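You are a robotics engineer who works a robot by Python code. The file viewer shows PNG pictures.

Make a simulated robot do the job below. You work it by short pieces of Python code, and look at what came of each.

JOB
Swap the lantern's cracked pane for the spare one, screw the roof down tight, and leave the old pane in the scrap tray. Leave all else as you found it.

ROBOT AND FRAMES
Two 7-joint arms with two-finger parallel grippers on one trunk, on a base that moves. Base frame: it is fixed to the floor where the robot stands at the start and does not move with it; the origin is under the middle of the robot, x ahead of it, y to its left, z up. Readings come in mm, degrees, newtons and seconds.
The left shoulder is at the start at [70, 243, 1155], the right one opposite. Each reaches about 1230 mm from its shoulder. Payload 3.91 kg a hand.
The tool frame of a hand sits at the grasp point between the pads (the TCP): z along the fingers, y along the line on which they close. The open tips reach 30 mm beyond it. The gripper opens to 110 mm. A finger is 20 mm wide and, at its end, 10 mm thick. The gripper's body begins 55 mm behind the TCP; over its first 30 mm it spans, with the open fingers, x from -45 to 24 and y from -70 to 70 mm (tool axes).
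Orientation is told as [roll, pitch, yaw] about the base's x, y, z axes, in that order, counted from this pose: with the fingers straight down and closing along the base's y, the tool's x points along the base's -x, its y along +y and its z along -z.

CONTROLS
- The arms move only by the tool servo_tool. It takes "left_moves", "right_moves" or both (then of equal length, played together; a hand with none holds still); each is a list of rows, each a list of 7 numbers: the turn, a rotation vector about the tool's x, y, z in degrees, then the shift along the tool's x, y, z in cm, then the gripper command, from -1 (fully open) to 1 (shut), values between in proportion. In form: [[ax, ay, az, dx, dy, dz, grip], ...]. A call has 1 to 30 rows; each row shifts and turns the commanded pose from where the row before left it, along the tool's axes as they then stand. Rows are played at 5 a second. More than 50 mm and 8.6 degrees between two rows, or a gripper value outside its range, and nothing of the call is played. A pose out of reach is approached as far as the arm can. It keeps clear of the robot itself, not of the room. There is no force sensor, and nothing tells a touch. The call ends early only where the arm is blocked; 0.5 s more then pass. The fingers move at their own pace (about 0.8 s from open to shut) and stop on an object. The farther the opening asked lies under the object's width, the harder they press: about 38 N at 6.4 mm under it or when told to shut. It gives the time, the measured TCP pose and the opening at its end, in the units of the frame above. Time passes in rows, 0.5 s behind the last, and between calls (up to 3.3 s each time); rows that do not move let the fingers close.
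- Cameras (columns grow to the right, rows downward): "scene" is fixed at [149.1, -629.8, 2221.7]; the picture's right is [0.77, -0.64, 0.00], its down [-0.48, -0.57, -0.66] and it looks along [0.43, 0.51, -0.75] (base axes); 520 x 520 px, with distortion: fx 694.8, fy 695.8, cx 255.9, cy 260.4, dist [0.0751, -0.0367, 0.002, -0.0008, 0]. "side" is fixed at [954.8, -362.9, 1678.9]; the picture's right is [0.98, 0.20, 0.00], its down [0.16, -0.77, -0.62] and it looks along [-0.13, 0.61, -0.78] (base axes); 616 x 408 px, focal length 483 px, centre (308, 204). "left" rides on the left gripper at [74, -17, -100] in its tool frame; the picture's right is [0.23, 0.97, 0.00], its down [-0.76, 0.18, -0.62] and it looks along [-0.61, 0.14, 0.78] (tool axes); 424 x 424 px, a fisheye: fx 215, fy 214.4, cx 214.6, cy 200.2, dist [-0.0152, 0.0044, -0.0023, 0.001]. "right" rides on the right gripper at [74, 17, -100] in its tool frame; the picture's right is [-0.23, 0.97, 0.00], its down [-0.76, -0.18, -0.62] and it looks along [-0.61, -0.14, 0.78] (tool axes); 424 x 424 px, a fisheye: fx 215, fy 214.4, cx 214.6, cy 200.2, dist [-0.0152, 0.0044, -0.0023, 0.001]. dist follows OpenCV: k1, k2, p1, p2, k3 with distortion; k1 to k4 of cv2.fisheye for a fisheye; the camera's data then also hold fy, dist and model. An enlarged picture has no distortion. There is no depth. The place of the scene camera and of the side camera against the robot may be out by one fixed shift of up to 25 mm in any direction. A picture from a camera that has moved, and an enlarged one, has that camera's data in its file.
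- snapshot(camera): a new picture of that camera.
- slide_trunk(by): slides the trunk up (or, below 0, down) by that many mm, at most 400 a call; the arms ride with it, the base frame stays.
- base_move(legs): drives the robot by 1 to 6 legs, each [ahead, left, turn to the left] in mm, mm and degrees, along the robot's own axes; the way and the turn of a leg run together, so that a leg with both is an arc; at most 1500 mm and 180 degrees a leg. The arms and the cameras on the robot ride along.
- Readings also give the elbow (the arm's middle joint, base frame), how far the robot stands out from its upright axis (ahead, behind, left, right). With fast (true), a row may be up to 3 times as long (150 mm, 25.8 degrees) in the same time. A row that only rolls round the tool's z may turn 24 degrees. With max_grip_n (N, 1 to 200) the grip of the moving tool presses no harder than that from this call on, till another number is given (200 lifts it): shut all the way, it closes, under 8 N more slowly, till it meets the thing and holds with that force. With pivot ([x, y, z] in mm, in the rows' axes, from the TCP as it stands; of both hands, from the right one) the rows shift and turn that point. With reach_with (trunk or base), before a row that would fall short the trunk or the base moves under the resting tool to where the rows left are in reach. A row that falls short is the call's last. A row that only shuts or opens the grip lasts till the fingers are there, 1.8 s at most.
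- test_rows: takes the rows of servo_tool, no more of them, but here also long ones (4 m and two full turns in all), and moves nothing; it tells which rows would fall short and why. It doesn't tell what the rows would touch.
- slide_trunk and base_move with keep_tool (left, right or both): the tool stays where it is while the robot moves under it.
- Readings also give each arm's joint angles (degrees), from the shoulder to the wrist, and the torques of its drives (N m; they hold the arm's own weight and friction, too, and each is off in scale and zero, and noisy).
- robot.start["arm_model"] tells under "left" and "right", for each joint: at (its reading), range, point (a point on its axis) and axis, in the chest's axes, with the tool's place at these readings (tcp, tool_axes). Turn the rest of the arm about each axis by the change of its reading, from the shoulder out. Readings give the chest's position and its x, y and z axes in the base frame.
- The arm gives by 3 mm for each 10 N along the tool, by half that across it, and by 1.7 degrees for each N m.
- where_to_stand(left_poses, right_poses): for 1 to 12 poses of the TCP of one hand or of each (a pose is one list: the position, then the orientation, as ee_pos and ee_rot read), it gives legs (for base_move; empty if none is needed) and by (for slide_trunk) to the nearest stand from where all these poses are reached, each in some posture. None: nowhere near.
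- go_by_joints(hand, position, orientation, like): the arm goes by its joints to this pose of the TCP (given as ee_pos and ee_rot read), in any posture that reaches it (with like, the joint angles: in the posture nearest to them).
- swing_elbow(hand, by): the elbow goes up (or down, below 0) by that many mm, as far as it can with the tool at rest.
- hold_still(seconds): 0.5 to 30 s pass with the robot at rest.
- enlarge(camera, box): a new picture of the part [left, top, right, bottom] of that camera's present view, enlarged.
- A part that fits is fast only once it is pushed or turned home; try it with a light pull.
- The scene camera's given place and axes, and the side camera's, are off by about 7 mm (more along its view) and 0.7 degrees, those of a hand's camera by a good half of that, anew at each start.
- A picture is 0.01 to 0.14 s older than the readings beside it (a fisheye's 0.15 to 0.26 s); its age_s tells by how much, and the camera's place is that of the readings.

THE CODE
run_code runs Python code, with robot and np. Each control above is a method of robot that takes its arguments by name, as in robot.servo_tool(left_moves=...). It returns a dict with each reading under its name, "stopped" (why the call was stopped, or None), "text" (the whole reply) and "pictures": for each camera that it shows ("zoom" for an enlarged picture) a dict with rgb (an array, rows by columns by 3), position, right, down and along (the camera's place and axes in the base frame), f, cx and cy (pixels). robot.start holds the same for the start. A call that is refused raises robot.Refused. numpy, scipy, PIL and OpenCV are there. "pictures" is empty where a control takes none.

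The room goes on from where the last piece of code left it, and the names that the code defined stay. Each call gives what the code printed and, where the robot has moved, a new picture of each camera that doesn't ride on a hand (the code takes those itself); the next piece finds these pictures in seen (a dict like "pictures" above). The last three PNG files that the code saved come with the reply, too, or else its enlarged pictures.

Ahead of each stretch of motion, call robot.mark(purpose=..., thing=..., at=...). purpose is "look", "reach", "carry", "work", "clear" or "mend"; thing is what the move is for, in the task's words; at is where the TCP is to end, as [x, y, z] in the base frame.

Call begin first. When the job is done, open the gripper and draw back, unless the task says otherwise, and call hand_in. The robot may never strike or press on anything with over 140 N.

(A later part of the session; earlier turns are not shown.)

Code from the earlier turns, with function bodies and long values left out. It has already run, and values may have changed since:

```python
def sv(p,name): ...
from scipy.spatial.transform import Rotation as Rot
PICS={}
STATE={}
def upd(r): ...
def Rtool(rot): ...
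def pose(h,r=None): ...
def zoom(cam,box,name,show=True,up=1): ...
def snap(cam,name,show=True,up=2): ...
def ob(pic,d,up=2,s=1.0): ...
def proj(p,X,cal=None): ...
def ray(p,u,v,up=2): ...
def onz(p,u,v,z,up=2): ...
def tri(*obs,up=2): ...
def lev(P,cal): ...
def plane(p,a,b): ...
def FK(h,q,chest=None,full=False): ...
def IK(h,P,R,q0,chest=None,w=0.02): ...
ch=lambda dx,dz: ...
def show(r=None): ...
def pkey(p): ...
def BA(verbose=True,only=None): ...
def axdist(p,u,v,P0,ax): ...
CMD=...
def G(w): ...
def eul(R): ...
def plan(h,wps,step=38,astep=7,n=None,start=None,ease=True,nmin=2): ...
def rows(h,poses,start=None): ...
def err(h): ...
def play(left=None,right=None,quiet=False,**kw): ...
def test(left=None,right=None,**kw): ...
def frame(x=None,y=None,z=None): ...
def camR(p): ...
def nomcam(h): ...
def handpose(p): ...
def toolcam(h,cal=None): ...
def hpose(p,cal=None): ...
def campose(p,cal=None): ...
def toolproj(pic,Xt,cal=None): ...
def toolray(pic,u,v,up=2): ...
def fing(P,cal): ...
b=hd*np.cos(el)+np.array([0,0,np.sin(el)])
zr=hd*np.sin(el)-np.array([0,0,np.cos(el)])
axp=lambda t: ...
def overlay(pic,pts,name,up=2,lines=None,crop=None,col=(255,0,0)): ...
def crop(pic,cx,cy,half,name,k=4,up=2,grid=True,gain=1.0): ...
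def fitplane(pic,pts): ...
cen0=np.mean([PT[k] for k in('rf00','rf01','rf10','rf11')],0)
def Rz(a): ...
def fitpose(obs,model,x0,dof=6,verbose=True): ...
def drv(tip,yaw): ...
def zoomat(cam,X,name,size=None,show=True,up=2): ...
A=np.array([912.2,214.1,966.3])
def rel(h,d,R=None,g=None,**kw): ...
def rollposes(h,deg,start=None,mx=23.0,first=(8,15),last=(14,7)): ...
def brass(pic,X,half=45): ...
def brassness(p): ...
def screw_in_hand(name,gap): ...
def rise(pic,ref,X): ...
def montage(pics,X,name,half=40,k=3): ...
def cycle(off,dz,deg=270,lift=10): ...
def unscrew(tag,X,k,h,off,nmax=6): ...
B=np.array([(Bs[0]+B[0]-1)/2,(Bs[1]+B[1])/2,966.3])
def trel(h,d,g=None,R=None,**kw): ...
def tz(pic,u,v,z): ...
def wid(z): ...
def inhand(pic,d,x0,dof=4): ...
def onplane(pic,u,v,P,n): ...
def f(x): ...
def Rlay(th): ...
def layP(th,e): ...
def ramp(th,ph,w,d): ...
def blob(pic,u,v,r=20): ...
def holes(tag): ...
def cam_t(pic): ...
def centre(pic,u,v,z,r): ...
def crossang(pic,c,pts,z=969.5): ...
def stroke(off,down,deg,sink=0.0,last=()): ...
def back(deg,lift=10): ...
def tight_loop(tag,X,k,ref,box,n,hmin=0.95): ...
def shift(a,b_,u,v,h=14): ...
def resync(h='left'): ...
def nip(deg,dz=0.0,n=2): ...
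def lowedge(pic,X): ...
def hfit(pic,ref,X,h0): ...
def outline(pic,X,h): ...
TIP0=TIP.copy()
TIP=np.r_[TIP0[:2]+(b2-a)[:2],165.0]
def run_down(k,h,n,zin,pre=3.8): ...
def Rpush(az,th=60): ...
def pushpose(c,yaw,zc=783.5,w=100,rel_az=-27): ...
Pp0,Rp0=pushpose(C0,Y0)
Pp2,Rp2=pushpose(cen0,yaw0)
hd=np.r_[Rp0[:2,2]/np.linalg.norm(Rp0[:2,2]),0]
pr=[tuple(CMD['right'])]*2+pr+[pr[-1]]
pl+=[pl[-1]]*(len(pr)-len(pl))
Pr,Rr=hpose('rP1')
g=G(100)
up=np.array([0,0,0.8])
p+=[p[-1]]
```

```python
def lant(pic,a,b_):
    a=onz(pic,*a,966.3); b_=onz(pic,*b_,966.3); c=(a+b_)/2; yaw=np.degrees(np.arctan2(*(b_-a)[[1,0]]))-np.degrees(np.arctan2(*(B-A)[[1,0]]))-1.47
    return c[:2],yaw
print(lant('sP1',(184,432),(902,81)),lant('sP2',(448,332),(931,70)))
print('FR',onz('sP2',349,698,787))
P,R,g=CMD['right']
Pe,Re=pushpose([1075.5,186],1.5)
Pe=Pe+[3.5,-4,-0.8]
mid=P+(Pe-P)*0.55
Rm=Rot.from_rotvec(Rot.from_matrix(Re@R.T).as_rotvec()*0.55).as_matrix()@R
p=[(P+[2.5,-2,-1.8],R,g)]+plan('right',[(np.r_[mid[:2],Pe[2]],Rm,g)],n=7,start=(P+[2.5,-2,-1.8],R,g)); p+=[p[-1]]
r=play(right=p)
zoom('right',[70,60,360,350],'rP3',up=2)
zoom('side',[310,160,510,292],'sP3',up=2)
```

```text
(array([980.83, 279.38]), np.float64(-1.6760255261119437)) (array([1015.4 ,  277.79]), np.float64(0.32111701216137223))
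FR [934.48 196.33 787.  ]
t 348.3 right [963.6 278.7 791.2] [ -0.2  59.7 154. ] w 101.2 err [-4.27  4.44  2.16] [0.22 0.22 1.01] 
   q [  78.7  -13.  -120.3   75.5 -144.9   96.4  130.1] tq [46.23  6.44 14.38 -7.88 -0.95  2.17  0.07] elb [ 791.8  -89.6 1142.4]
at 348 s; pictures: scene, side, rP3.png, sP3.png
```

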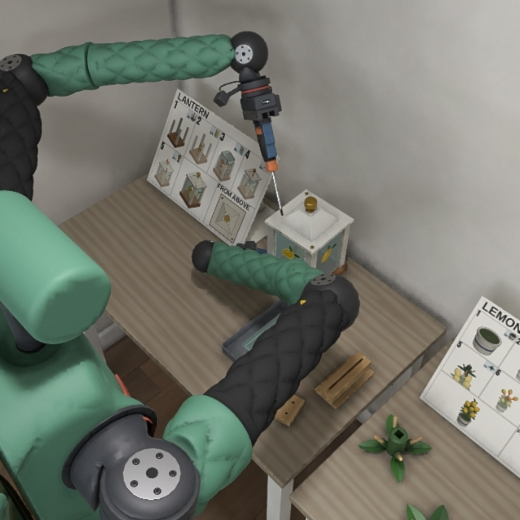

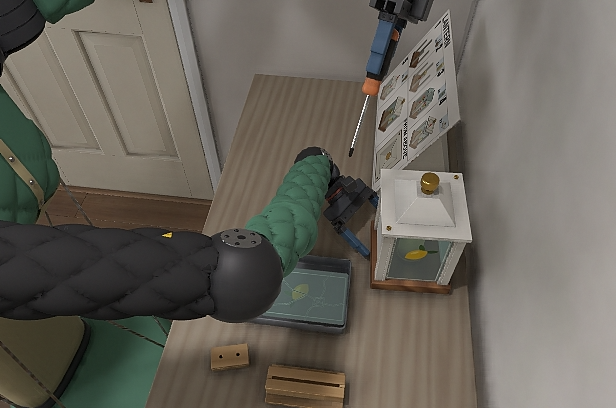

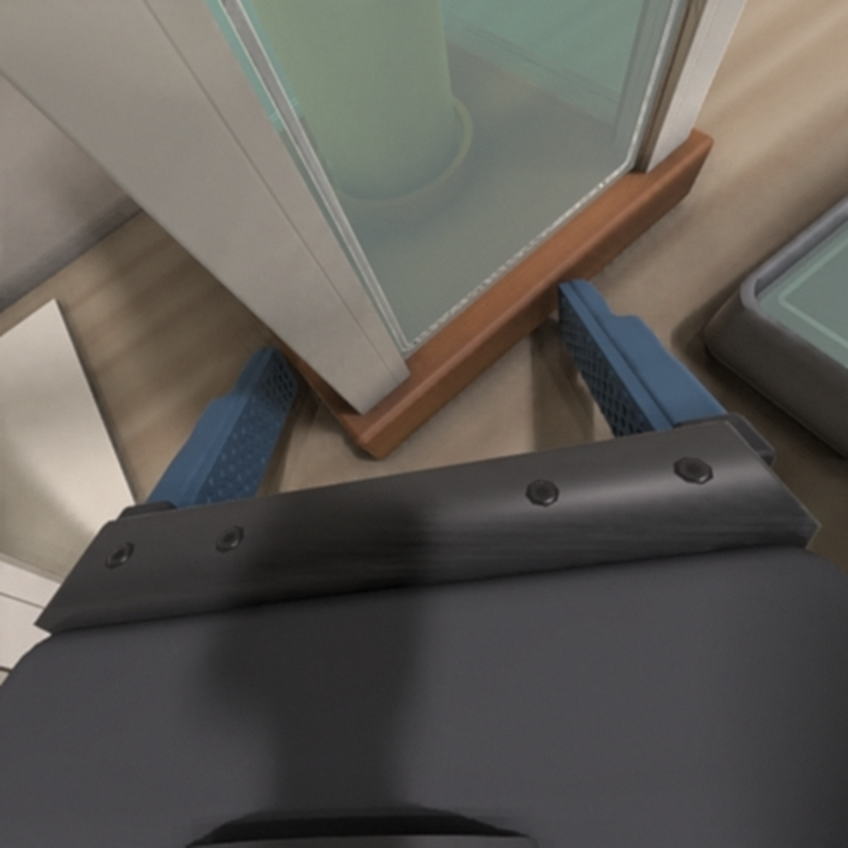

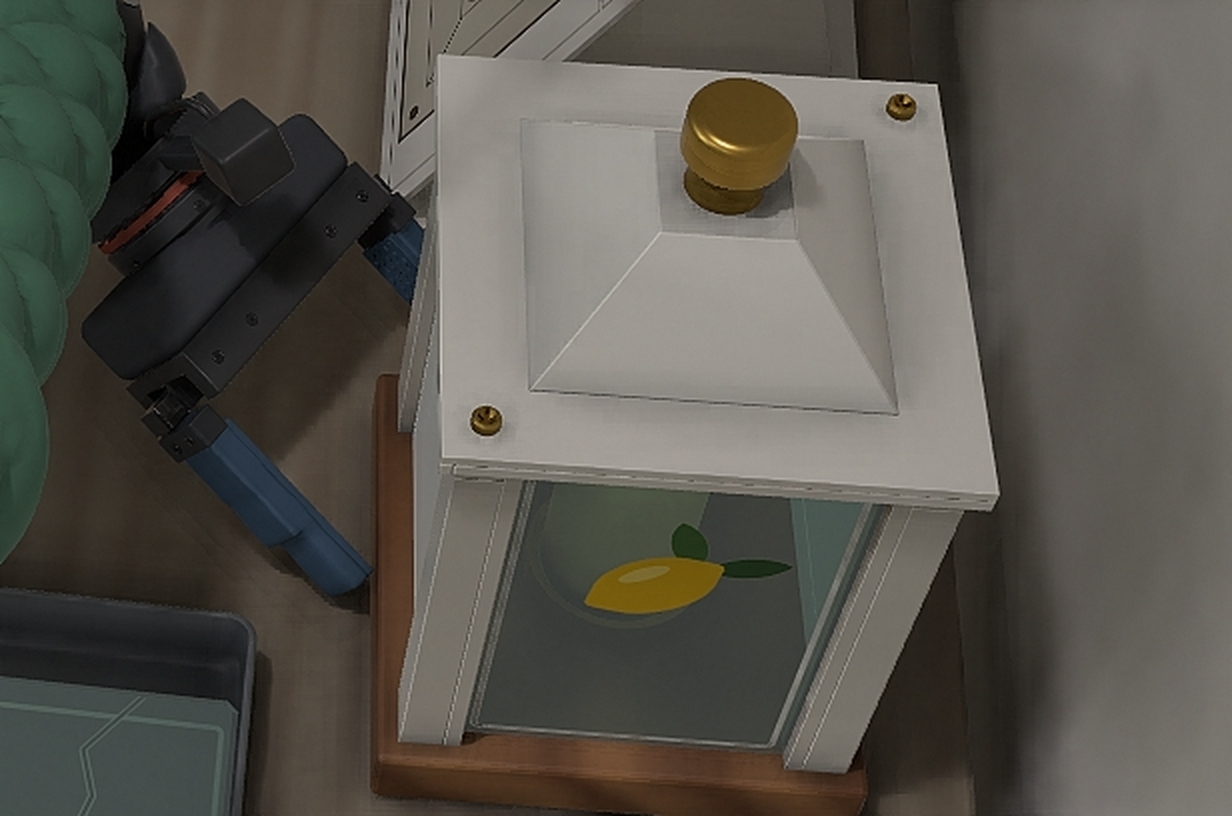

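```python
c,yw=lant('sP3',(486,414),(901,101)); print(c,yw,cen0[:2]-c)
Pm,Rm_=pose('right'); d=np.r_[cen0[:2]-c,0]
for pt in([-45,70,-55],[-45,70,-85],[-10,68,0],[-10,70,-40],[-45,70,-100]): print(pt,np.round(Pm+Rm_@pt,1),np.round(Pm+d+Rm_@pt,1))
for yy in (2.9,yw): print([np.round(cen0[:2]+Rz(yy)[:2,:2]@[81,s*81]) for s in(-1,1)])
```

```text
[1049.43  233.18] 7.173861082434249 [ 26.9  -51.06]
[-45, 70, -55] [869.9 246.3 780. ] [896.8 195.2 780. ]
[-45, 70, -85] [846.6 257.5 795.1] [873.5 206.5 795.1]
[-10, 68, 0] [929.4 219.7 782.4] [956.3 168.6 782.4]
[-10, 70, -40] [897.5 232.9 802.6] [924.4 181.9 802.6]
[-45, 70, -100] [834.9 263.2 802.7] [861.8 212.1 802.7]
[array([1161.,  105.]), array([1153.,  267.])]
[array([1167.,  112.]), array([1147.,  273.])]
at 348 s; pictures: none, as the robot has not moved
```

```python
P,R,g=CMD['right']; cw=np.r_[c,0]; dd=np.array([25.5,-45.5,0]); Rr_=Rz(-4.5)
Pe=cw+dd+Rr_@(P-cw); Re=Rr_@R
print(Pe,eul(Re),[np.round(Pe+[-4,4,2]+Re@pt) for pt in([-45,70,-55],[-10,68,0],[-10,70,-25])])
p=plan('right',[(Pe,Re,g)],n=7); p+=[p[-1]]
r=play(right=p)
zoom('side',[320,180,520,312],'sP4',up=2)
```

```text
[996.84 235.03 789.04] [  0.    60.   148.66] [array([897., 216., 780.]), array([953., 184., 782.]), array([934., 193., 795.])]
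t 350.3 right [991.4 243.3 790.5] [ -0.3  59.9 149.8] w 101.4 err [-5.44  8.27  1.46] [0.18 0.01 1.4 ] 
   q [  78.8  -10.3 -119.8   74.8 -144.3   96.8  130.5] tq [47.29 10.32 13.83 -7.8  -0.76  2.63  0.47] elb [ 796.5 -114.4 1145.3]
at 350 s; pictures: scene, side, sP4.png
```

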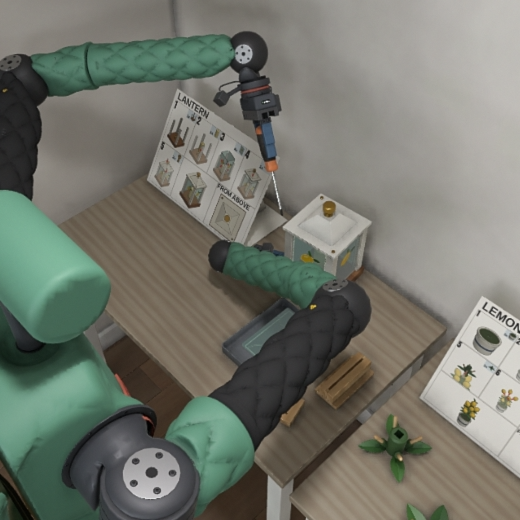

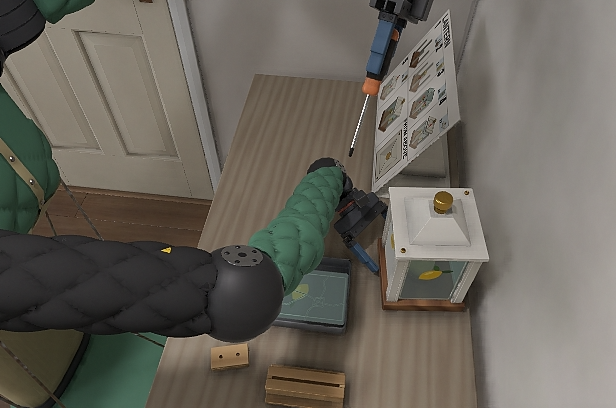

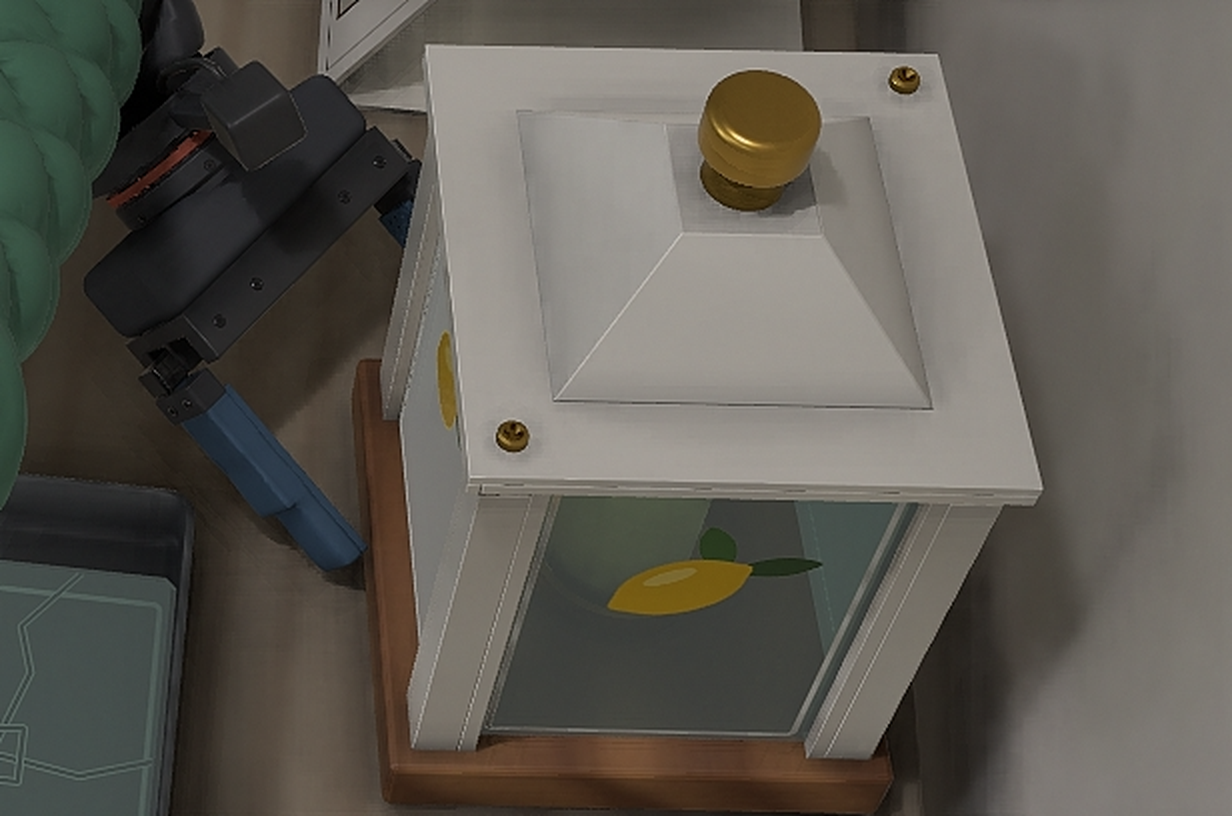

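```python
c,yw=lant('sP4',(512,430),(904,75)); print(c,yw,cen0[:2]-c)
print([np.round(c+Rz(yw)[:2,:2]@[81,s*81]) for s in(-1,1)])
zoom('side',[400,240,520,320],'sP5',up=2)
snap('left','lP5',show=False); zoom('left',[100,20,330,250],'lP6',up=2)
```

```text
[1074.07  192.94] 10.49171193056422 [  2.25 -10.82]
[array([1168.,  128.]), array([1139.,  287.])]
at 350 s; pictures: sP5.png, lP6.png
```

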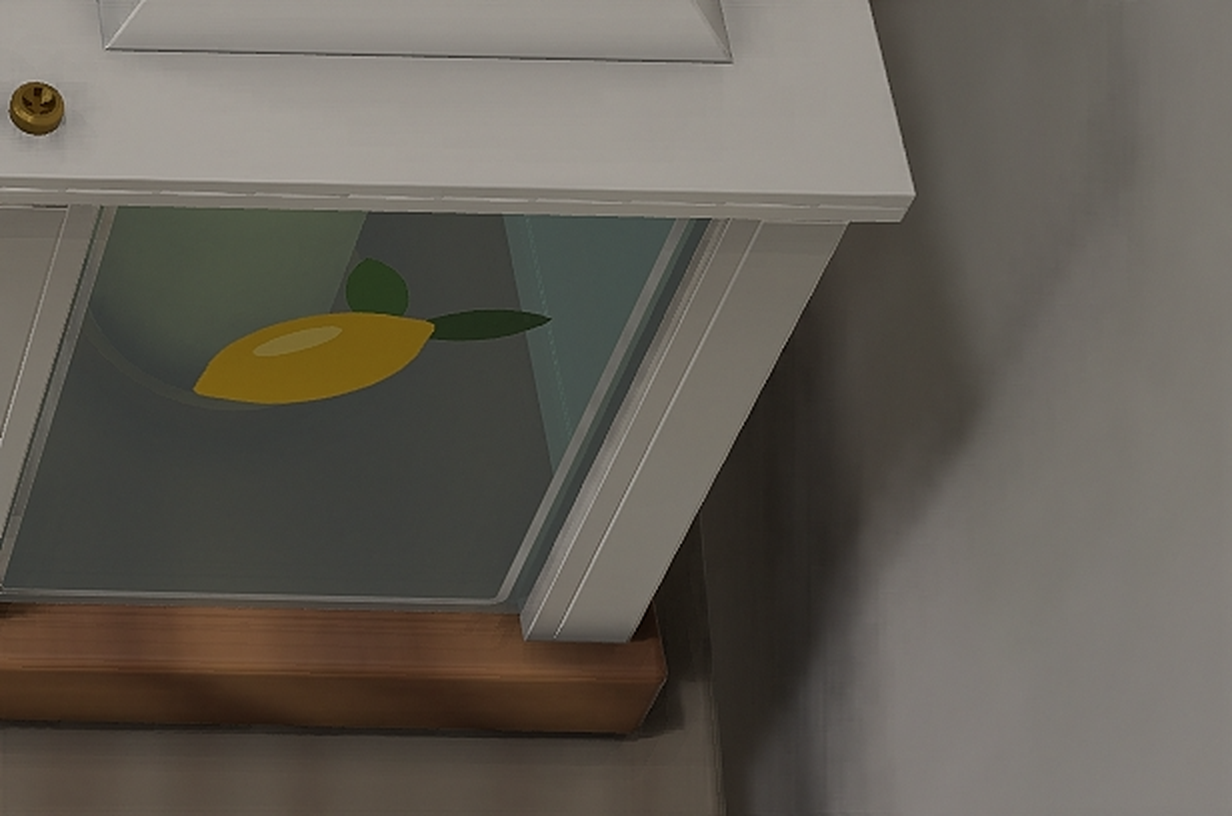

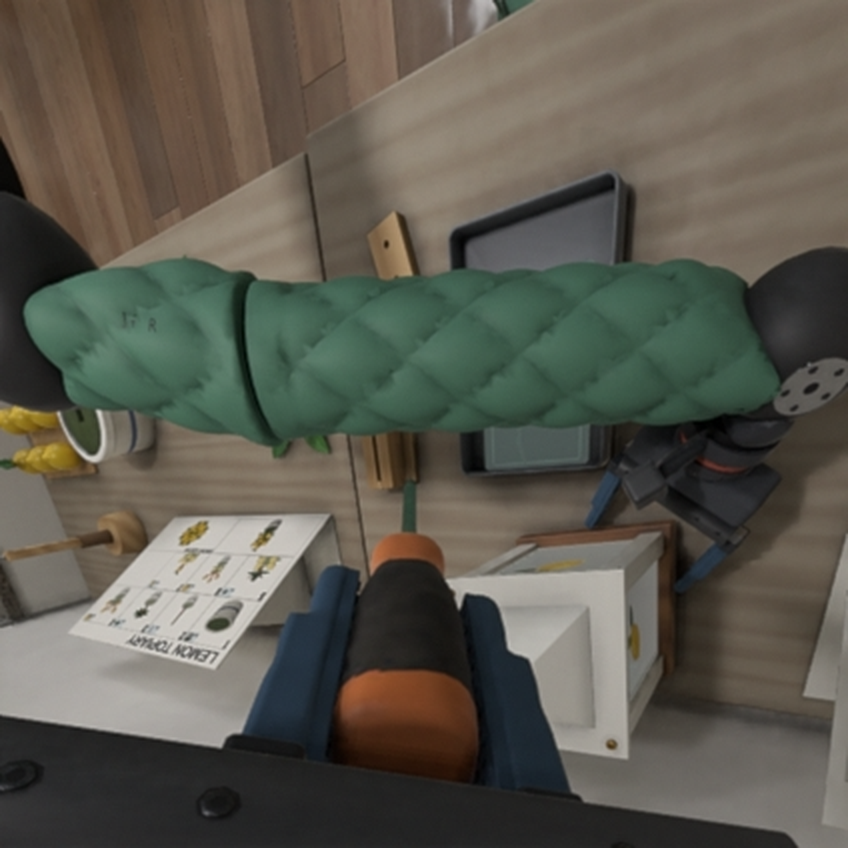

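```python
PHR=np.array([845,225,1000.]); RHR=Rtool([-0.3,54.9,-105.9])
PHL=PHR-np.array([-13.3,-44.7,-27.9])-b*1.2; RHL=Rtool([-33.9,5.5,-8.8])@Rz(11)
q,e,el=IK('left',PHL,RHL,np.array(STATE['left_joint angles'])); print(q,e,el)
P,R,g=CMD['right']; hd=np.r_[R[:2,2]/np.linalg.norm(R[:2,2]),0]; zh_=np.r_[zr[:2]/np.linalg.norm(zr[:2]),0]
p0=plan('right',[(P-hd*22+[-2,4,5],None,None),(P-hd*62+[-2,4,36],None,None)],n=4)
PREH=PHR-zr*45-zh_*45
tr=plan('right',[((880,215,905),None,None),(PREH+[5,-5,-15],None,None),(PREH,None,None)],n=16,start=p0[-1])
rv=Rot.from_matrix(RHR@R.T).as_rotvec(); w=np.ones(16); w[0]=0.6; w[-2:]=[0.6,0.3]; u=np.cumsum(w)/w.sum()
pr=p0+[(t[0],Rot.from_rotvec(rv*u_).as_matrix()@R,G(100-44*u_)) for t,u_ in zip(tr,u)]
resync('left')
pl=plan('left',[(PHL+b*95,RHL,None),(PHL,RHL,None)],n=10)
pl=[tuple(CMD['left'])]*12+pl
pr+=[pr[-1]]*(len(pl)-len(pr))
pr+=plan('right',[(PHR-zr*40,RHR,None)],n=3,start=pr[-1]); pr+=[pr[-1]]
pl+=[pl[-1]]*(len(pr)-len(pl))
def segd(X,a,b_):
    t=np.clip((X-a)@(b_-a)/((b_-a)@(b_-a)),0,1); return np.linalg.norm(X-a-t*(b_-a))
for a_,b_ in zip(pl,pr):
    tip=a_[0]+a_[1]@TIP; butt=a_[0]-a_[1][:,2]*50; w_=(1-b_[2])*55/2
    pts=dict(cam=[90,17,-100],f1=[0,w_,30],f2=[0,-w_,30],body=[24,0,-55],wrist=[0,0,-190])
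    print(np.round(tip),np.round(b_[0]),{k:round(segd(b_[0]+b_[1]@np.array(v,float),tip,butt)) for k,v in pts.items()},np.round(b_[0]+b_[1]@[-45,70,-55]),np.round(b_[0]+b_[1]@[10,-w_-12,30]))
print(np.abs(np.array(rows('right',pr))).max(0)); test(left=pl,right=pr)
```

```text
[ 90.01  65.63 -98.77 115.29 117.3  -65.48  22.86] 0.0008295108014810942 [ 542.89  726.08 1253.32]
[ 908.  180. 1108.] [981. 247. 792.] {'cam': 204, 'f1': 339, 'f2': 366, 'body': 285, 'wrist': 277} [885. 223. 781.] [1040.  284.  786.]
[ 908.  180. 1108.] [967. 256. 798.] {'cam': 201, 'f1': 330, 'f2': 358, 'body': 280, 'wrist': 281} [871. 233. 787.] [1026.  293.  792.]
[ 908.  180. 1108.] [954. 265. 810.] {'cam': 194, 'f1': 318, 'f2': 347, 'body': 271, 'wrist': 282} [858. 241. 798.] [1013.  301.  803.]
[ 908.  180. 1108.] [942. 271. 825.] {'cam': 184, 'f1': 302, 'f2': 332, 'body': 260, 'wrist': 280} [846. 248. 814.] [1001.  308.  819.]
[ 908.  180. 1108.] [938. 268. 829.] {'cam': 177, 'f1': 297, 'f2': 327, 'body': 253, 'wrist': 272} [844. 238. 818.] [993. 309. 823.]
[ 908.  180. 1108.] [929. 261. 839.] {'cam': 164, 'f1': 287, 'f2': 314, 'body': 240, 'wrist': 258} [840. 219. 829.] [979. 307. 832.]
[ 908.  180. 1108.] [918. 252. 852.] {'cam': 147, 'f1': 273, 'f2': 298, 'body': 224, 'wrist': 244} [835. 199. 842.] [961. 302. 844.]
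[ 908.  180. 1108.] [908. 243. 865.] {'cam': 132, 'f1': 260, 'f2': 282, 'body': 209, 'wrist': 232} [832. 179. 856.] [944. 296. 857.]
[ 908.  180. 1108.] [898. 234. 878.] {'cam': 118, 'f1': 246, 'f2': 265, 'body': 194, 'wrist': 222} [830. 161. 870.] [926. 290. 870.]
[ 908.  180. 1108.] [888. 224. 892.] {'cam': 105, 'f1': 232, 'f2': 250, 'body': 180, 'wrist': 214} [830. 143. 884.] [910. 282. 883.]
[ 908.  180. 1108.] [880. 215. 906.] {'cam': 95, 'f1': 218, 'f2': 234, 'body': 167, 'wrist': 209} [832. 127. 898.] [894. 273. 897.]
[ 908.  180. 1108.] [871. 203. 919.] {'cam': 87, 'f1': 204, 'f2': 219, 'body': 155, 'wrist': 207} [836. 111. 913.] [879. 262. 911.]
[ 902.  189. 1099.] [864. 191. 933.] {'cam': 76, 'f1': 182, 'f2': 192, 'body': 134, 'wrist': 202} [840.  94. 927.] [864. 248. 924.]
[ 891.  205. 1078.] [856. 177. 947.] {'cam': 79, 'f1': 152, 'f2': 153, 'body': 111, 'wrist': 204} [845.  78. 941.] [850. 233. 938.]
[ 877.  219. 1050.] [849. 164. 962.] {'cam': 106, 'f1': 122, 'f2': 112, 'body': 100, 'wrist': 218} [850.  65. 956.] [837. 218. 953.]
[ 865.  227. 1023.] [842. 153. 976.] {'cam': 140, 'f1': 99, 'f2': 80, 'body': 108, 'wrist': 239} [856.  55. 971.] [825. 204. 967.]
[854. 231. 997.] [836. 145. 991.] {'cam': 172, 'f1': 85, 'f2': 64, 'body': 127, 'wrist': 263} [862.  49. 986.] [813. 193. 982.]
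[846. 232. 970.] [ 829.  141. 1007.] {'cam': 199, 'f1': 84, 'f2': 70, 'body': 152, 'wrist': 287} [ 867.   49. 1002.] [802. 185. 998.]
[840. 226. 944.] [ 825.  143. 1020.] {'cam': 212, 'f1': 90, 'f2': 83, 'body': 166, 'wrist': 301} [ 870.   55. 1014.] [ 796.  185. 1011.]
[835. 208. 919.] [ 823.  146. 1026.] {'cam': 212, 'f1': 88, 'f2': 85, 'body': 167, 'wrist': 302} [ 871.   59. 1020.] [ 792.  186. 1017.]
[832. 189. 900.] [ 823.  146. 1026.] {'cam': 207, 'f1': 83, 'f2': 82, 'body': 162, 'wrist': 297} [ 871.   59. 1020.] [ 792.  186. 1017.]
[831. 180. 891.] [ 823.  146. 1026.] {'cam': 204, 'f1': 80, 'f2': 80, 'body': 159, 'wrist': 295} [ 871.   59. 1020.] [ 792.  186. 1017.]
[831. 180. 891.] [ 827.  162. 1025.] {'cam': 190, 'f1': 67, 'f2': 67, 'body': 145, 'wrist': 281} [ 876.   75. 1019.] [ 797.  202. 1016.]
[831. 180. 891.] [ 832.  178. 1024.] {'cam': 176, 'f1': 54, 'f2': 55, 'body': 131, 'wrist': 267} [ 880.   91. 1018.] [ 801.  218. 1015.]
[831. 180. 891.] [ 836.  193. 1023.] {'cam': 162, 'f1': 43, 'f2': 43, 'body': 117, 'wrist': 253} [ 884.  106. 1018.] [ 806.  233. 1014.]
[831. 180. 891.] [ 836.  193. 1023.] {'cam': 162, 'f1': 43, 'f2': 43, 'body': 117, 'wrist': 253} [ 884.  106. 1018.] [ 806.  233. 1014.]
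[6.15 0.26 3.92 1.05 1.24 1.97 0.82]
26 right hand would fall short: row 14, 15, 16, 17 (row 14: joint 5 at its end (1 is at the shoulder); short by 19.0 mm and 7.0 degrees; another posture of the arm reaches the last pose; with reach_with the robot looks for a place from which the rows are in reach)
at 350 s; pictures: scene, side
```

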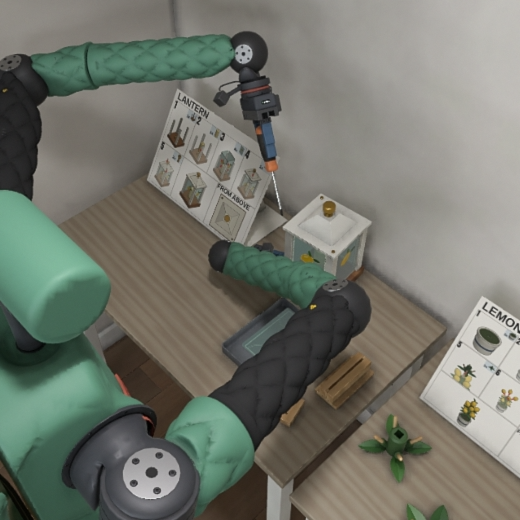

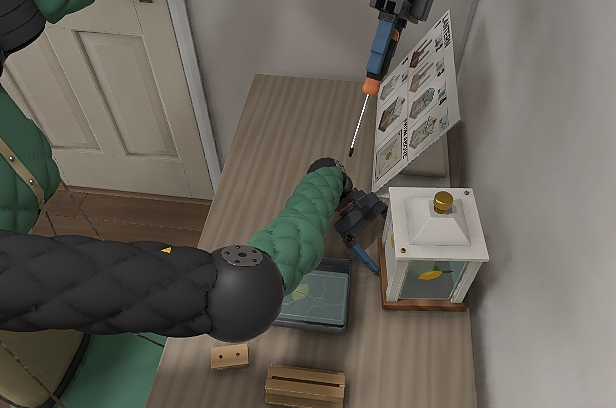

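```python
az0=np.degrees(np.arctan2(R[1,2],R[0,2])); az1=np.degrees(np.arctan2(RHR[1,2],RHR[0,2])); print(az0,az1)
for dip in (14,20,26):
    pr=list(p0)
    for t,u_ in zip(tr,u):
        th=60-5*u_-dip*np.sin(np.pi*u_)
        pr.append((t[0]+[-25*np.sin(np.pi*u_),0,0],Rpush(az0+(az1-az0)*u_,th) if u_<0.999 else RHR,G(100-44*u_)))
    pl=[tuple(CMD['left'])]*13+plan('left',[(PHL+b*95,RHL,None),(PHL,RHL,None)],n=10)
    pr+=[pr[-1]]*(len(pl)-len(pr)-2)
    pr+=plan('right',[(PHR-zr*40,RHR,None)],n=4,start=pr[-1]); pr+=[pr[-1]]
    pl+=[pl[-1]]*(len(pr)-len(pl))
    rr=np.array(rows('right',pr)); print(dip,np.linalg.norm(rr[:,:3],axis=1).max())
    t=robot.test_rows(left_moves=rows('left',pl),right_moves=rows('right',pr))['text']; print(t)
    if 'every row' in t: break
for a_,b_ in zip(pl,pr):
    tip=a_[0]+a_[1]@TIP; butt=a_[0]-a_[1][:,2]*50; w_=(1-b_[2])*55/2
    pts=dict(cam=[90,17,-100],f1=[0,w_,30],f2=[0,-w_,30],body=[24,0,-55],wrist=[0,0,-190])
    print(np.round(tip),np.round(b_[0]),{k:round(segd(b_[0]+b_[1]@np.array(v,float),tip,butt)) for k,v in pts.items()},np.round(b_[0]+b_[1]@[-45,70,-55]),np.round(b_[0]+b_[1]@[90,17,-100]))
```

```text
-31.3365 74.4666793979787
14 8.001870793272762
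every row is in reach
[ 908.  180. 1108.] [981. 247. 792.] {'cam': 204, 'f1': 339, 'f2': 366, 'body': 285, 'wrist': 277} [885. 223. 781.] [937. 254. 920.]
[ 908.  180. 1108.] [967. 256. 798.] {'cam': 201, 'f1': 330, 'f2': 358, 'body': 280, 'wrist': 281} [871. 233. 787.] [923. 263. 926.]
[ 908.  180. 1108.] [954. 265. 810.] {'cam': 194, 'f1': 318, 'f2': 347, 'body': 271, 'wrist': 282} [858. 241. 798.] [910. 272. 938.]
[ 908.  180. 1108.] [942. 271. 825.] {'cam': 184, 'f1': 302, 'f2': 332, 'body': 260, 'wrist': 280} [846. 248. 814.] [898. 278. 953.]
[ 908.  180. 1108.] [935. 268. 829.] {'cam': 175, 'f1': 298, 'f2': 327, 'body': 252, 'wrist': 267} [840. 238. 820.] [894. 270. 959.]
[ 908.  180. 1108.] [921. 261. 839.] {'cam': 159, 'f1': 289, 'f2': 314, 'body': 237, 'wrist': 247} [831. 219. 834.] [887. 255. 970.]
[ 908.  180. 1108.] [905. 252. 852.] {'cam': 141, 'f1': 276, 'f2': 299, 'body': 220, 'wrist': 228} [821. 199. 851.] [879. 240. 985.]
[ 908.  180. 1108.] [890. 243. 865.] {'cam': 125, 'f1': 264, 'f2': 284, 'body': 205, 'wrist': 213} [813. 180. 867.] [873. 228. 999.]
[ 908.  180. 1108.] [877. 234. 878.] {'cam': 111, 'f1': 251, 'f2': 269, 'body': 191, 'wrist': 202} [809. 161. 883.] [ 867.  216. 1012.]
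[ 908.  180. 1108.] [865. 224. 892.] {'cam': 98, 'f1': 238, 'f2': 255, 'body': 178, 'wrist': 195} [807. 143. 899.] [ 861.  206. 1026.]
[ 908.  180. 1108.] [855. 215. 906.] {'cam': 88, 'f1': 226, 'f2': 242, 'body': 166, 'wrist': 191} [808. 127. 914.] [ 856.  197. 1040.]
[ 908.  180. 1108.] [846. 203. 919.] {'cam': 80, 'f1': 213, 'f2': 229, 'body': 156, 'wrist': 190} [811. 111. 928.] [ 850.  187. 1054.]
[ 908.  180. 1108.] [840. 191. 933.] {'cam': 75, 'f1': 200, 'f2': 216, 'body': 147, 'wrist': 193} [816.  94. 942.] [ 845.  174. 1068.]
[ 902.  189. 1099.] [834. 177. 947.] {'cam': 70, 'f1': 177, 'f2': 190, 'body': 130, 'wrist': 197} [823.  78. 955.] [ 840.  160. 1082.]
[ 891.  205. 1078.] [830. 164. 962.] {'cam': 82, 'f1': 147, 'f2': 154, 'body': 113, 'wrist': 209} [831.  65. 968.] [ 836.  146. 1096.]
[ 877.  219. 1050.] [827. 153. 976.] {'cam': 114, 'f1': 116, 'f2': 116, 'body': 109, 'wrist': 229} [841.  54. 980.] [ 833.  132. 1110.]
[ 865.  227. 1023.] [826. 145. 991.] {'cam': 150, 'f1': 93, 'f2': 88, 'body': 120, 'wrist': 253} [852.  49. 992.] [ 831.  120. 1125.]
[854. 231. 997.] [ 824.  141. 1007.] {'cam': 181, 'f1': 79, 'f2': 75, 'body': 139, 'wrist': 276} [ 863.   49. 1005.] [ 831.  112. 1139.]
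[846. 232. 970.] [ 823.  143. 1020.] {'cam': 203, 'f1': 82, 'f2': 78, 'body': 158, 'wrist': 294} [ 868.   55. 1015.] [ 831.  111. 1151.]
[840. 226. 944.] [ 823.  146. 1026.] {'cam': 213, 'f1': 89, 'f2': 86, 'body': 168, 'wrist': 303} [ 871.   59. 1020.] [ 831.  113. 1157.]
[835. 208. 919.] [ 823.  146. 1026.] {'cam': 212, 'f1': 88, 'f2': 85, 'body': 167, 'wrist': 302} [ 871.   59. 1020.] [ 831.  113. 1157.]
[832. 189. 900.] [ 826.  158. 1025.] {'cam': 197, 'f1': 73, 'f2': 72, 'body': 152, 'wrist': 287} [ 874.   71. 1020.] [ 835.  124. 1156.]
[831. 180. 891.] [ 829.  170. 1024.] {'cam': 183, 'f1': 60, 'f2': 61, 'body': 138, 'wrist': 274} [ 878.   83. 1019.] [ 838.  136. 1155.]
[831. 180. 891.] [ 833.  182. 1024.] {'cam': 173, 'f1': 51, 'f2': 52, 'body': 128, 'wrist': 263} [ 881.   95. 1018.] [ 841.  148. 1155.]
[831. 180. 891.] [ 836.  193. 1023.] {'cam': 162, 'f1': 43, 'f2': 43, 'body': 117, 'wrist': 253} [ 884.  106. 1018.] [ 845.  160. 1154.]
[831. 180. 891.] [ 836.  193. 1023.] {'cam': 162, 'f1': 43, 'f2': 43, 'body': 117, 'wrist': 253} [ 884.  106. 1018.] [ 845.  160. 1154.]
at 350 s; pictures: scene, side
```

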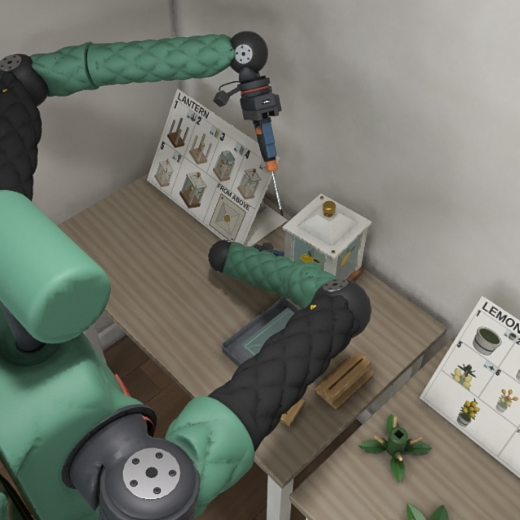

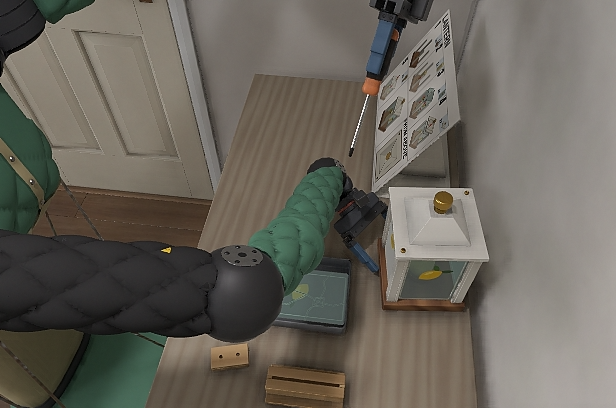

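```python
robot.mark(purpose="clear",thing="lantern",at=[942,271,825])
r=play(right=pr[:4],quiet=True)
robot.mark(purpose="reach",thing="screwdriver",at=[float(x) for x in PHR])
pl2=[tuple(CMD['left'])]+pl[4:-1]
r=play(left=pl2,right=pr[4:])
zoom('right',[110,40,330,260],'rO1',up=2)
print([(k,p_['st']['time'],p_.get('box')) for k,p_ in PICS.items() if p_.get('cam')=='right' and 'st' in p_ and p_['st']['time']<21])
zoomat('side',PHR,'sO1',size=150); zoomat('scene',PHR,'cO1',size=120)
```

```text
t 356.1 left [ 857.7  269.2 1027. ] [-34.6  -0.3 -18.1] w 28.7 err [-0.41  0.16  0.08] [-0.18  0.46 -0.19] 
   q [ 87.8  66.4 -95.7 116.2 116.7 -66.5  23.4] tq [39.35  0.04 16.8   0.29  0.97  0.63  0.54] elb [ 534.4  722.6 1250.7]
t 356.1 right [ 833.8  195.7 1024. ] [   0.    54.8 -106. ] w 55.9 err [-2.32  2.24  1.06] [-0.14 -0.14 -0.35] 
   q [  96.6   23.8 -111.7  119.8 -141.1   24.6   56.4] tq [41.38  1.   21.39 -1.51 -0.76 -0.89  0.07] elb [ 789.5 -427.9 1310.7]
[('r1', 0.0, [235, 85, 375, 225]), ('r2', 3.8, None), ('r3', 3.8, [225, 30, 295, 100]), ('r4', 3.8, [335, 105, 410, 215]), ('r5', 9.2, None), ('r6', 9.2, [140, 60, 300, 220]), ('r7', 11.5, [150, 40, 310, 200]), ('r8', 11.5, None), ('r9', 15.6, None), ('r10', 17.7, None)]
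at 356 s; pictures: scene, side, rO1.png, sO1.png, cO1.png
```

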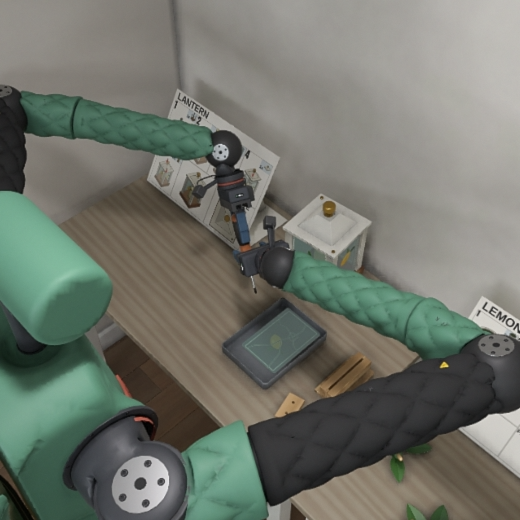

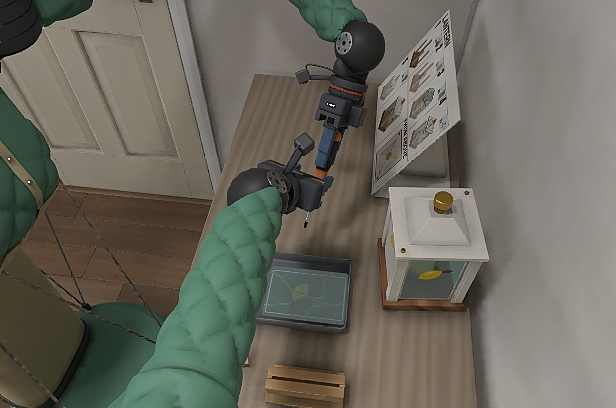

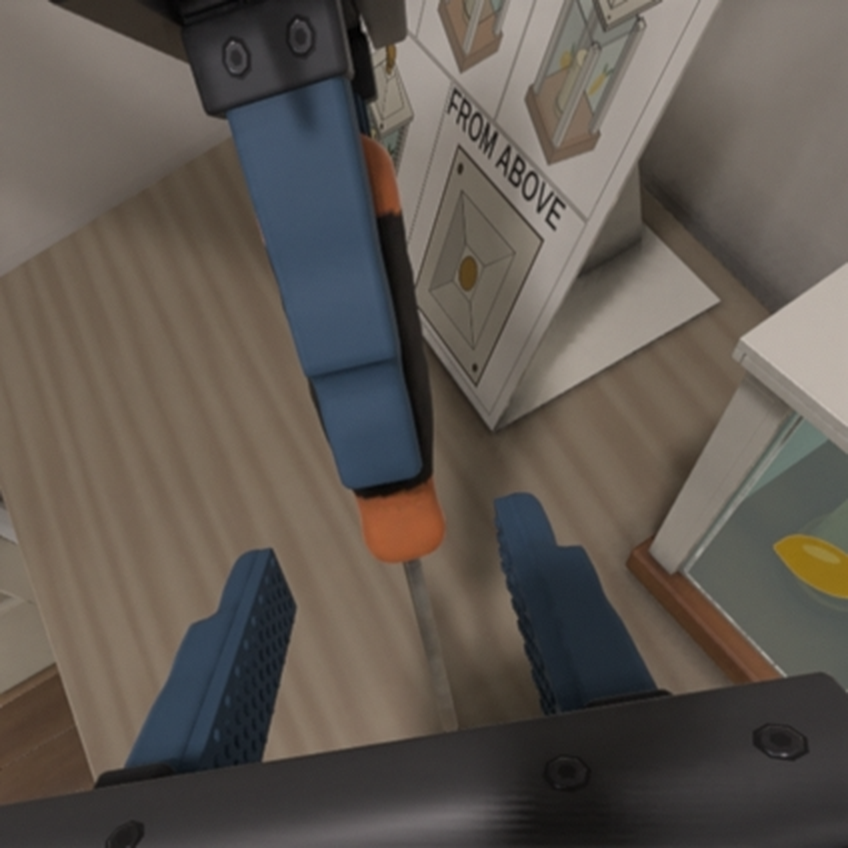

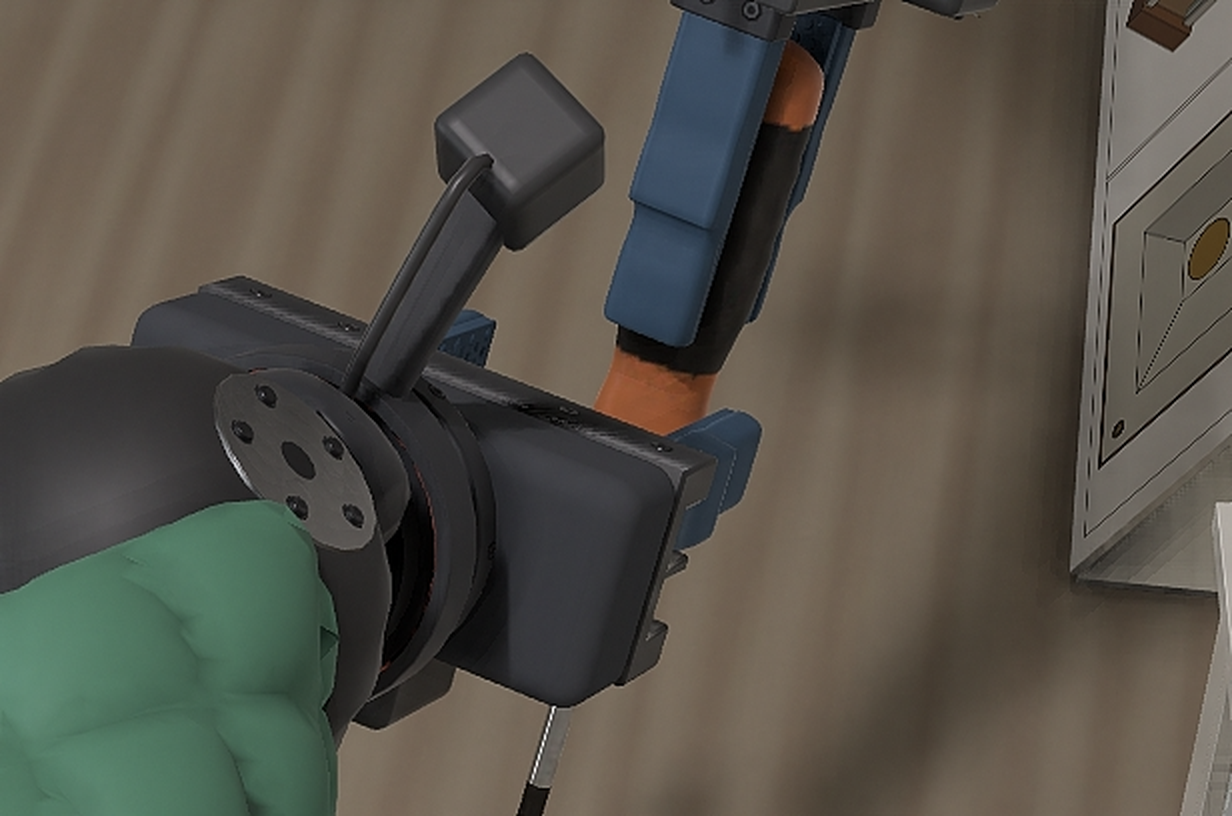

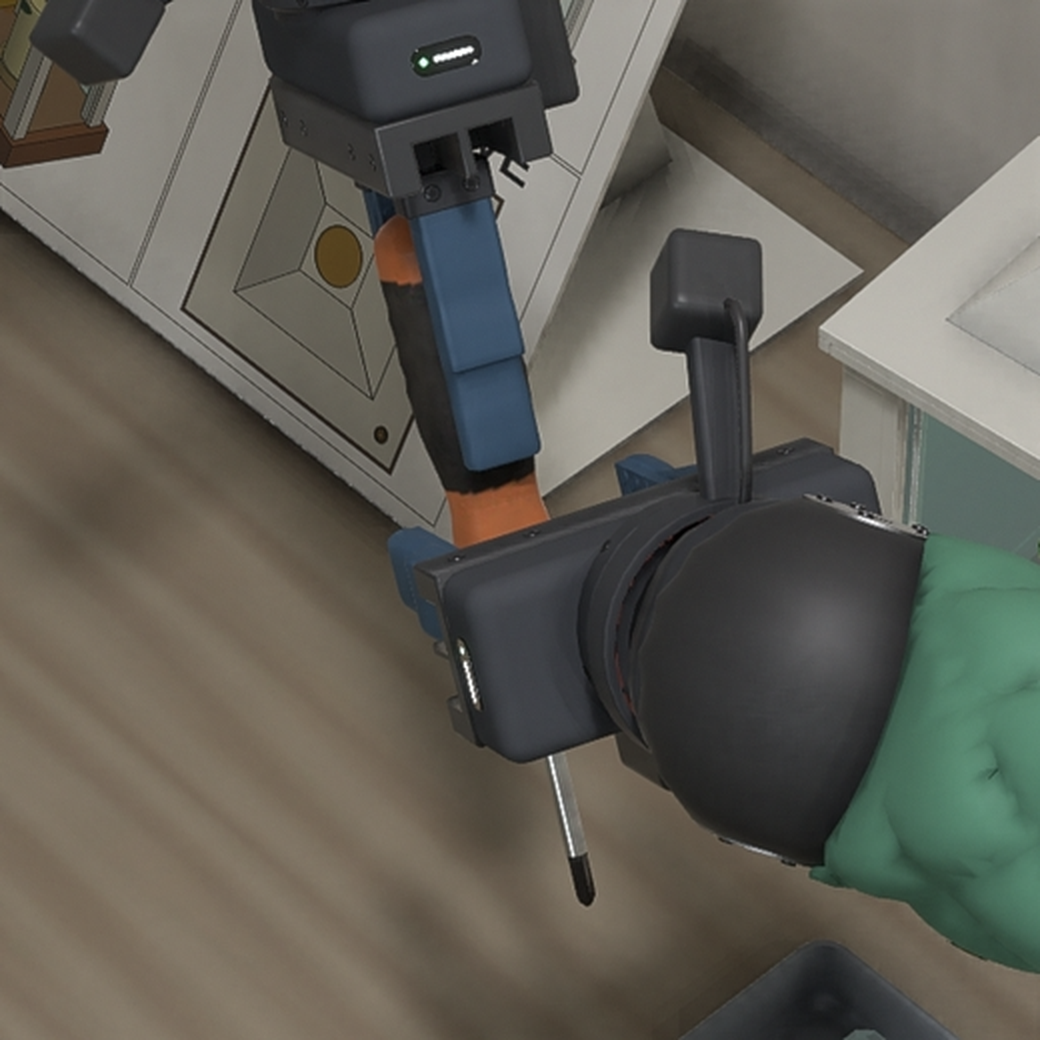

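```python
def drv_in_right(Pl,Rl,Pr,Rr,TIP):
    tip=Rr.T@(Pl+Rl@TIP-Pr); ax=Rr.T@(-Rl[:,2]); t=-tip[0]/ax[0]; return tip,tip+ax*t,ax
print('orig',drv_in_right(np.array([769.2,294.3,1114.3]),Rtool([-33.9,5.5,-8.8]),np.array([755.9,249.6,1086.4]),Rtool([-0.3,54.9,-105.9]),TIP0))
now=drv_in_right(*pose('left'),*pose('right'),TIP); print('now',now)
z=now[1][2]
print('collar',tz('rO1',363,530,z),tz('rO1',444,517,z),'shaft',tz('rO1',412,562,z),tz('rO1',449,728,z+3))
overlay('r10',[], 'm',up=2)
```

```text
orig (array([-117.14,   -1.35,   24.13]), array([ 0.  , -0.18, 22.46]), array([ 1.  ,  0.01, -0.01]))
now (array([-118.  ,    0.23,   62.76]), array([ 0.  ,  2.17, 61.5 ]), array([ 1.  ,  0.02, -0.01]))
collar [ -6.28 -10.14  61.5 ] [-7.71 15.34 61.5 ] shaft [-21.02   2.38  61.5 ] [-104.06    0.4    64.5 ]
at 356 s; pictures: m.png
```

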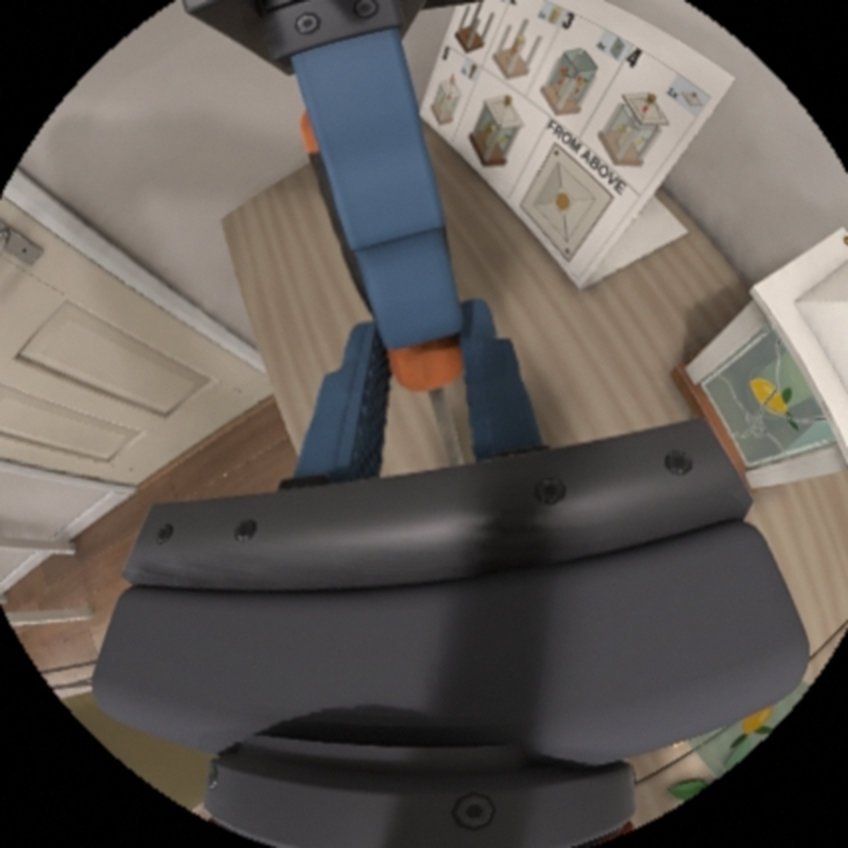

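```python
P,R,g=CMD['right']; T=P+R@[-0.9,2.4,39.3]
p=plan('right',[(P+R@[-0.9,2.4,20],None,G(50)),(T,None,G(40))],n=4); p+=[p[-1],(T,R,1.0)]
r=play(right=p,max_grip_n=200)
print(drv_in_right(*pose('left'),*pose('right'),TIP),STATE['left_width'],STATE['left_ee_pos'])
zoom('right',[110,40,330,260],'rO2',up=2); zoomat('side',PHR,'sO2',size=150)
```

```text
t 358.6 right [ 846.3  225.2 1001.1] [  -0.2   54.7 -105.8] w 26.4 err [-0.6   1.91  1.5 ] [-0.21 -0.    0.02] 
   q [  94.6   20.2 -111.8  115.8 -142.5   24.2   57.2] tq [40.44  2.58 19.93 -0.48 -0.44 -0.71  0.09] elb [ 805.8 -399.3 1291.4]
(array([-117.95,   -2.97,   22.04]), array([ 0.  , -0.8 , 20.57]), array([ 1.  ,  0.02, -0.01])) 28.7 [858.0, 267.4, 1027.7]
at 359 s; pictures: scene, side, rO2.png, sO2.png
```

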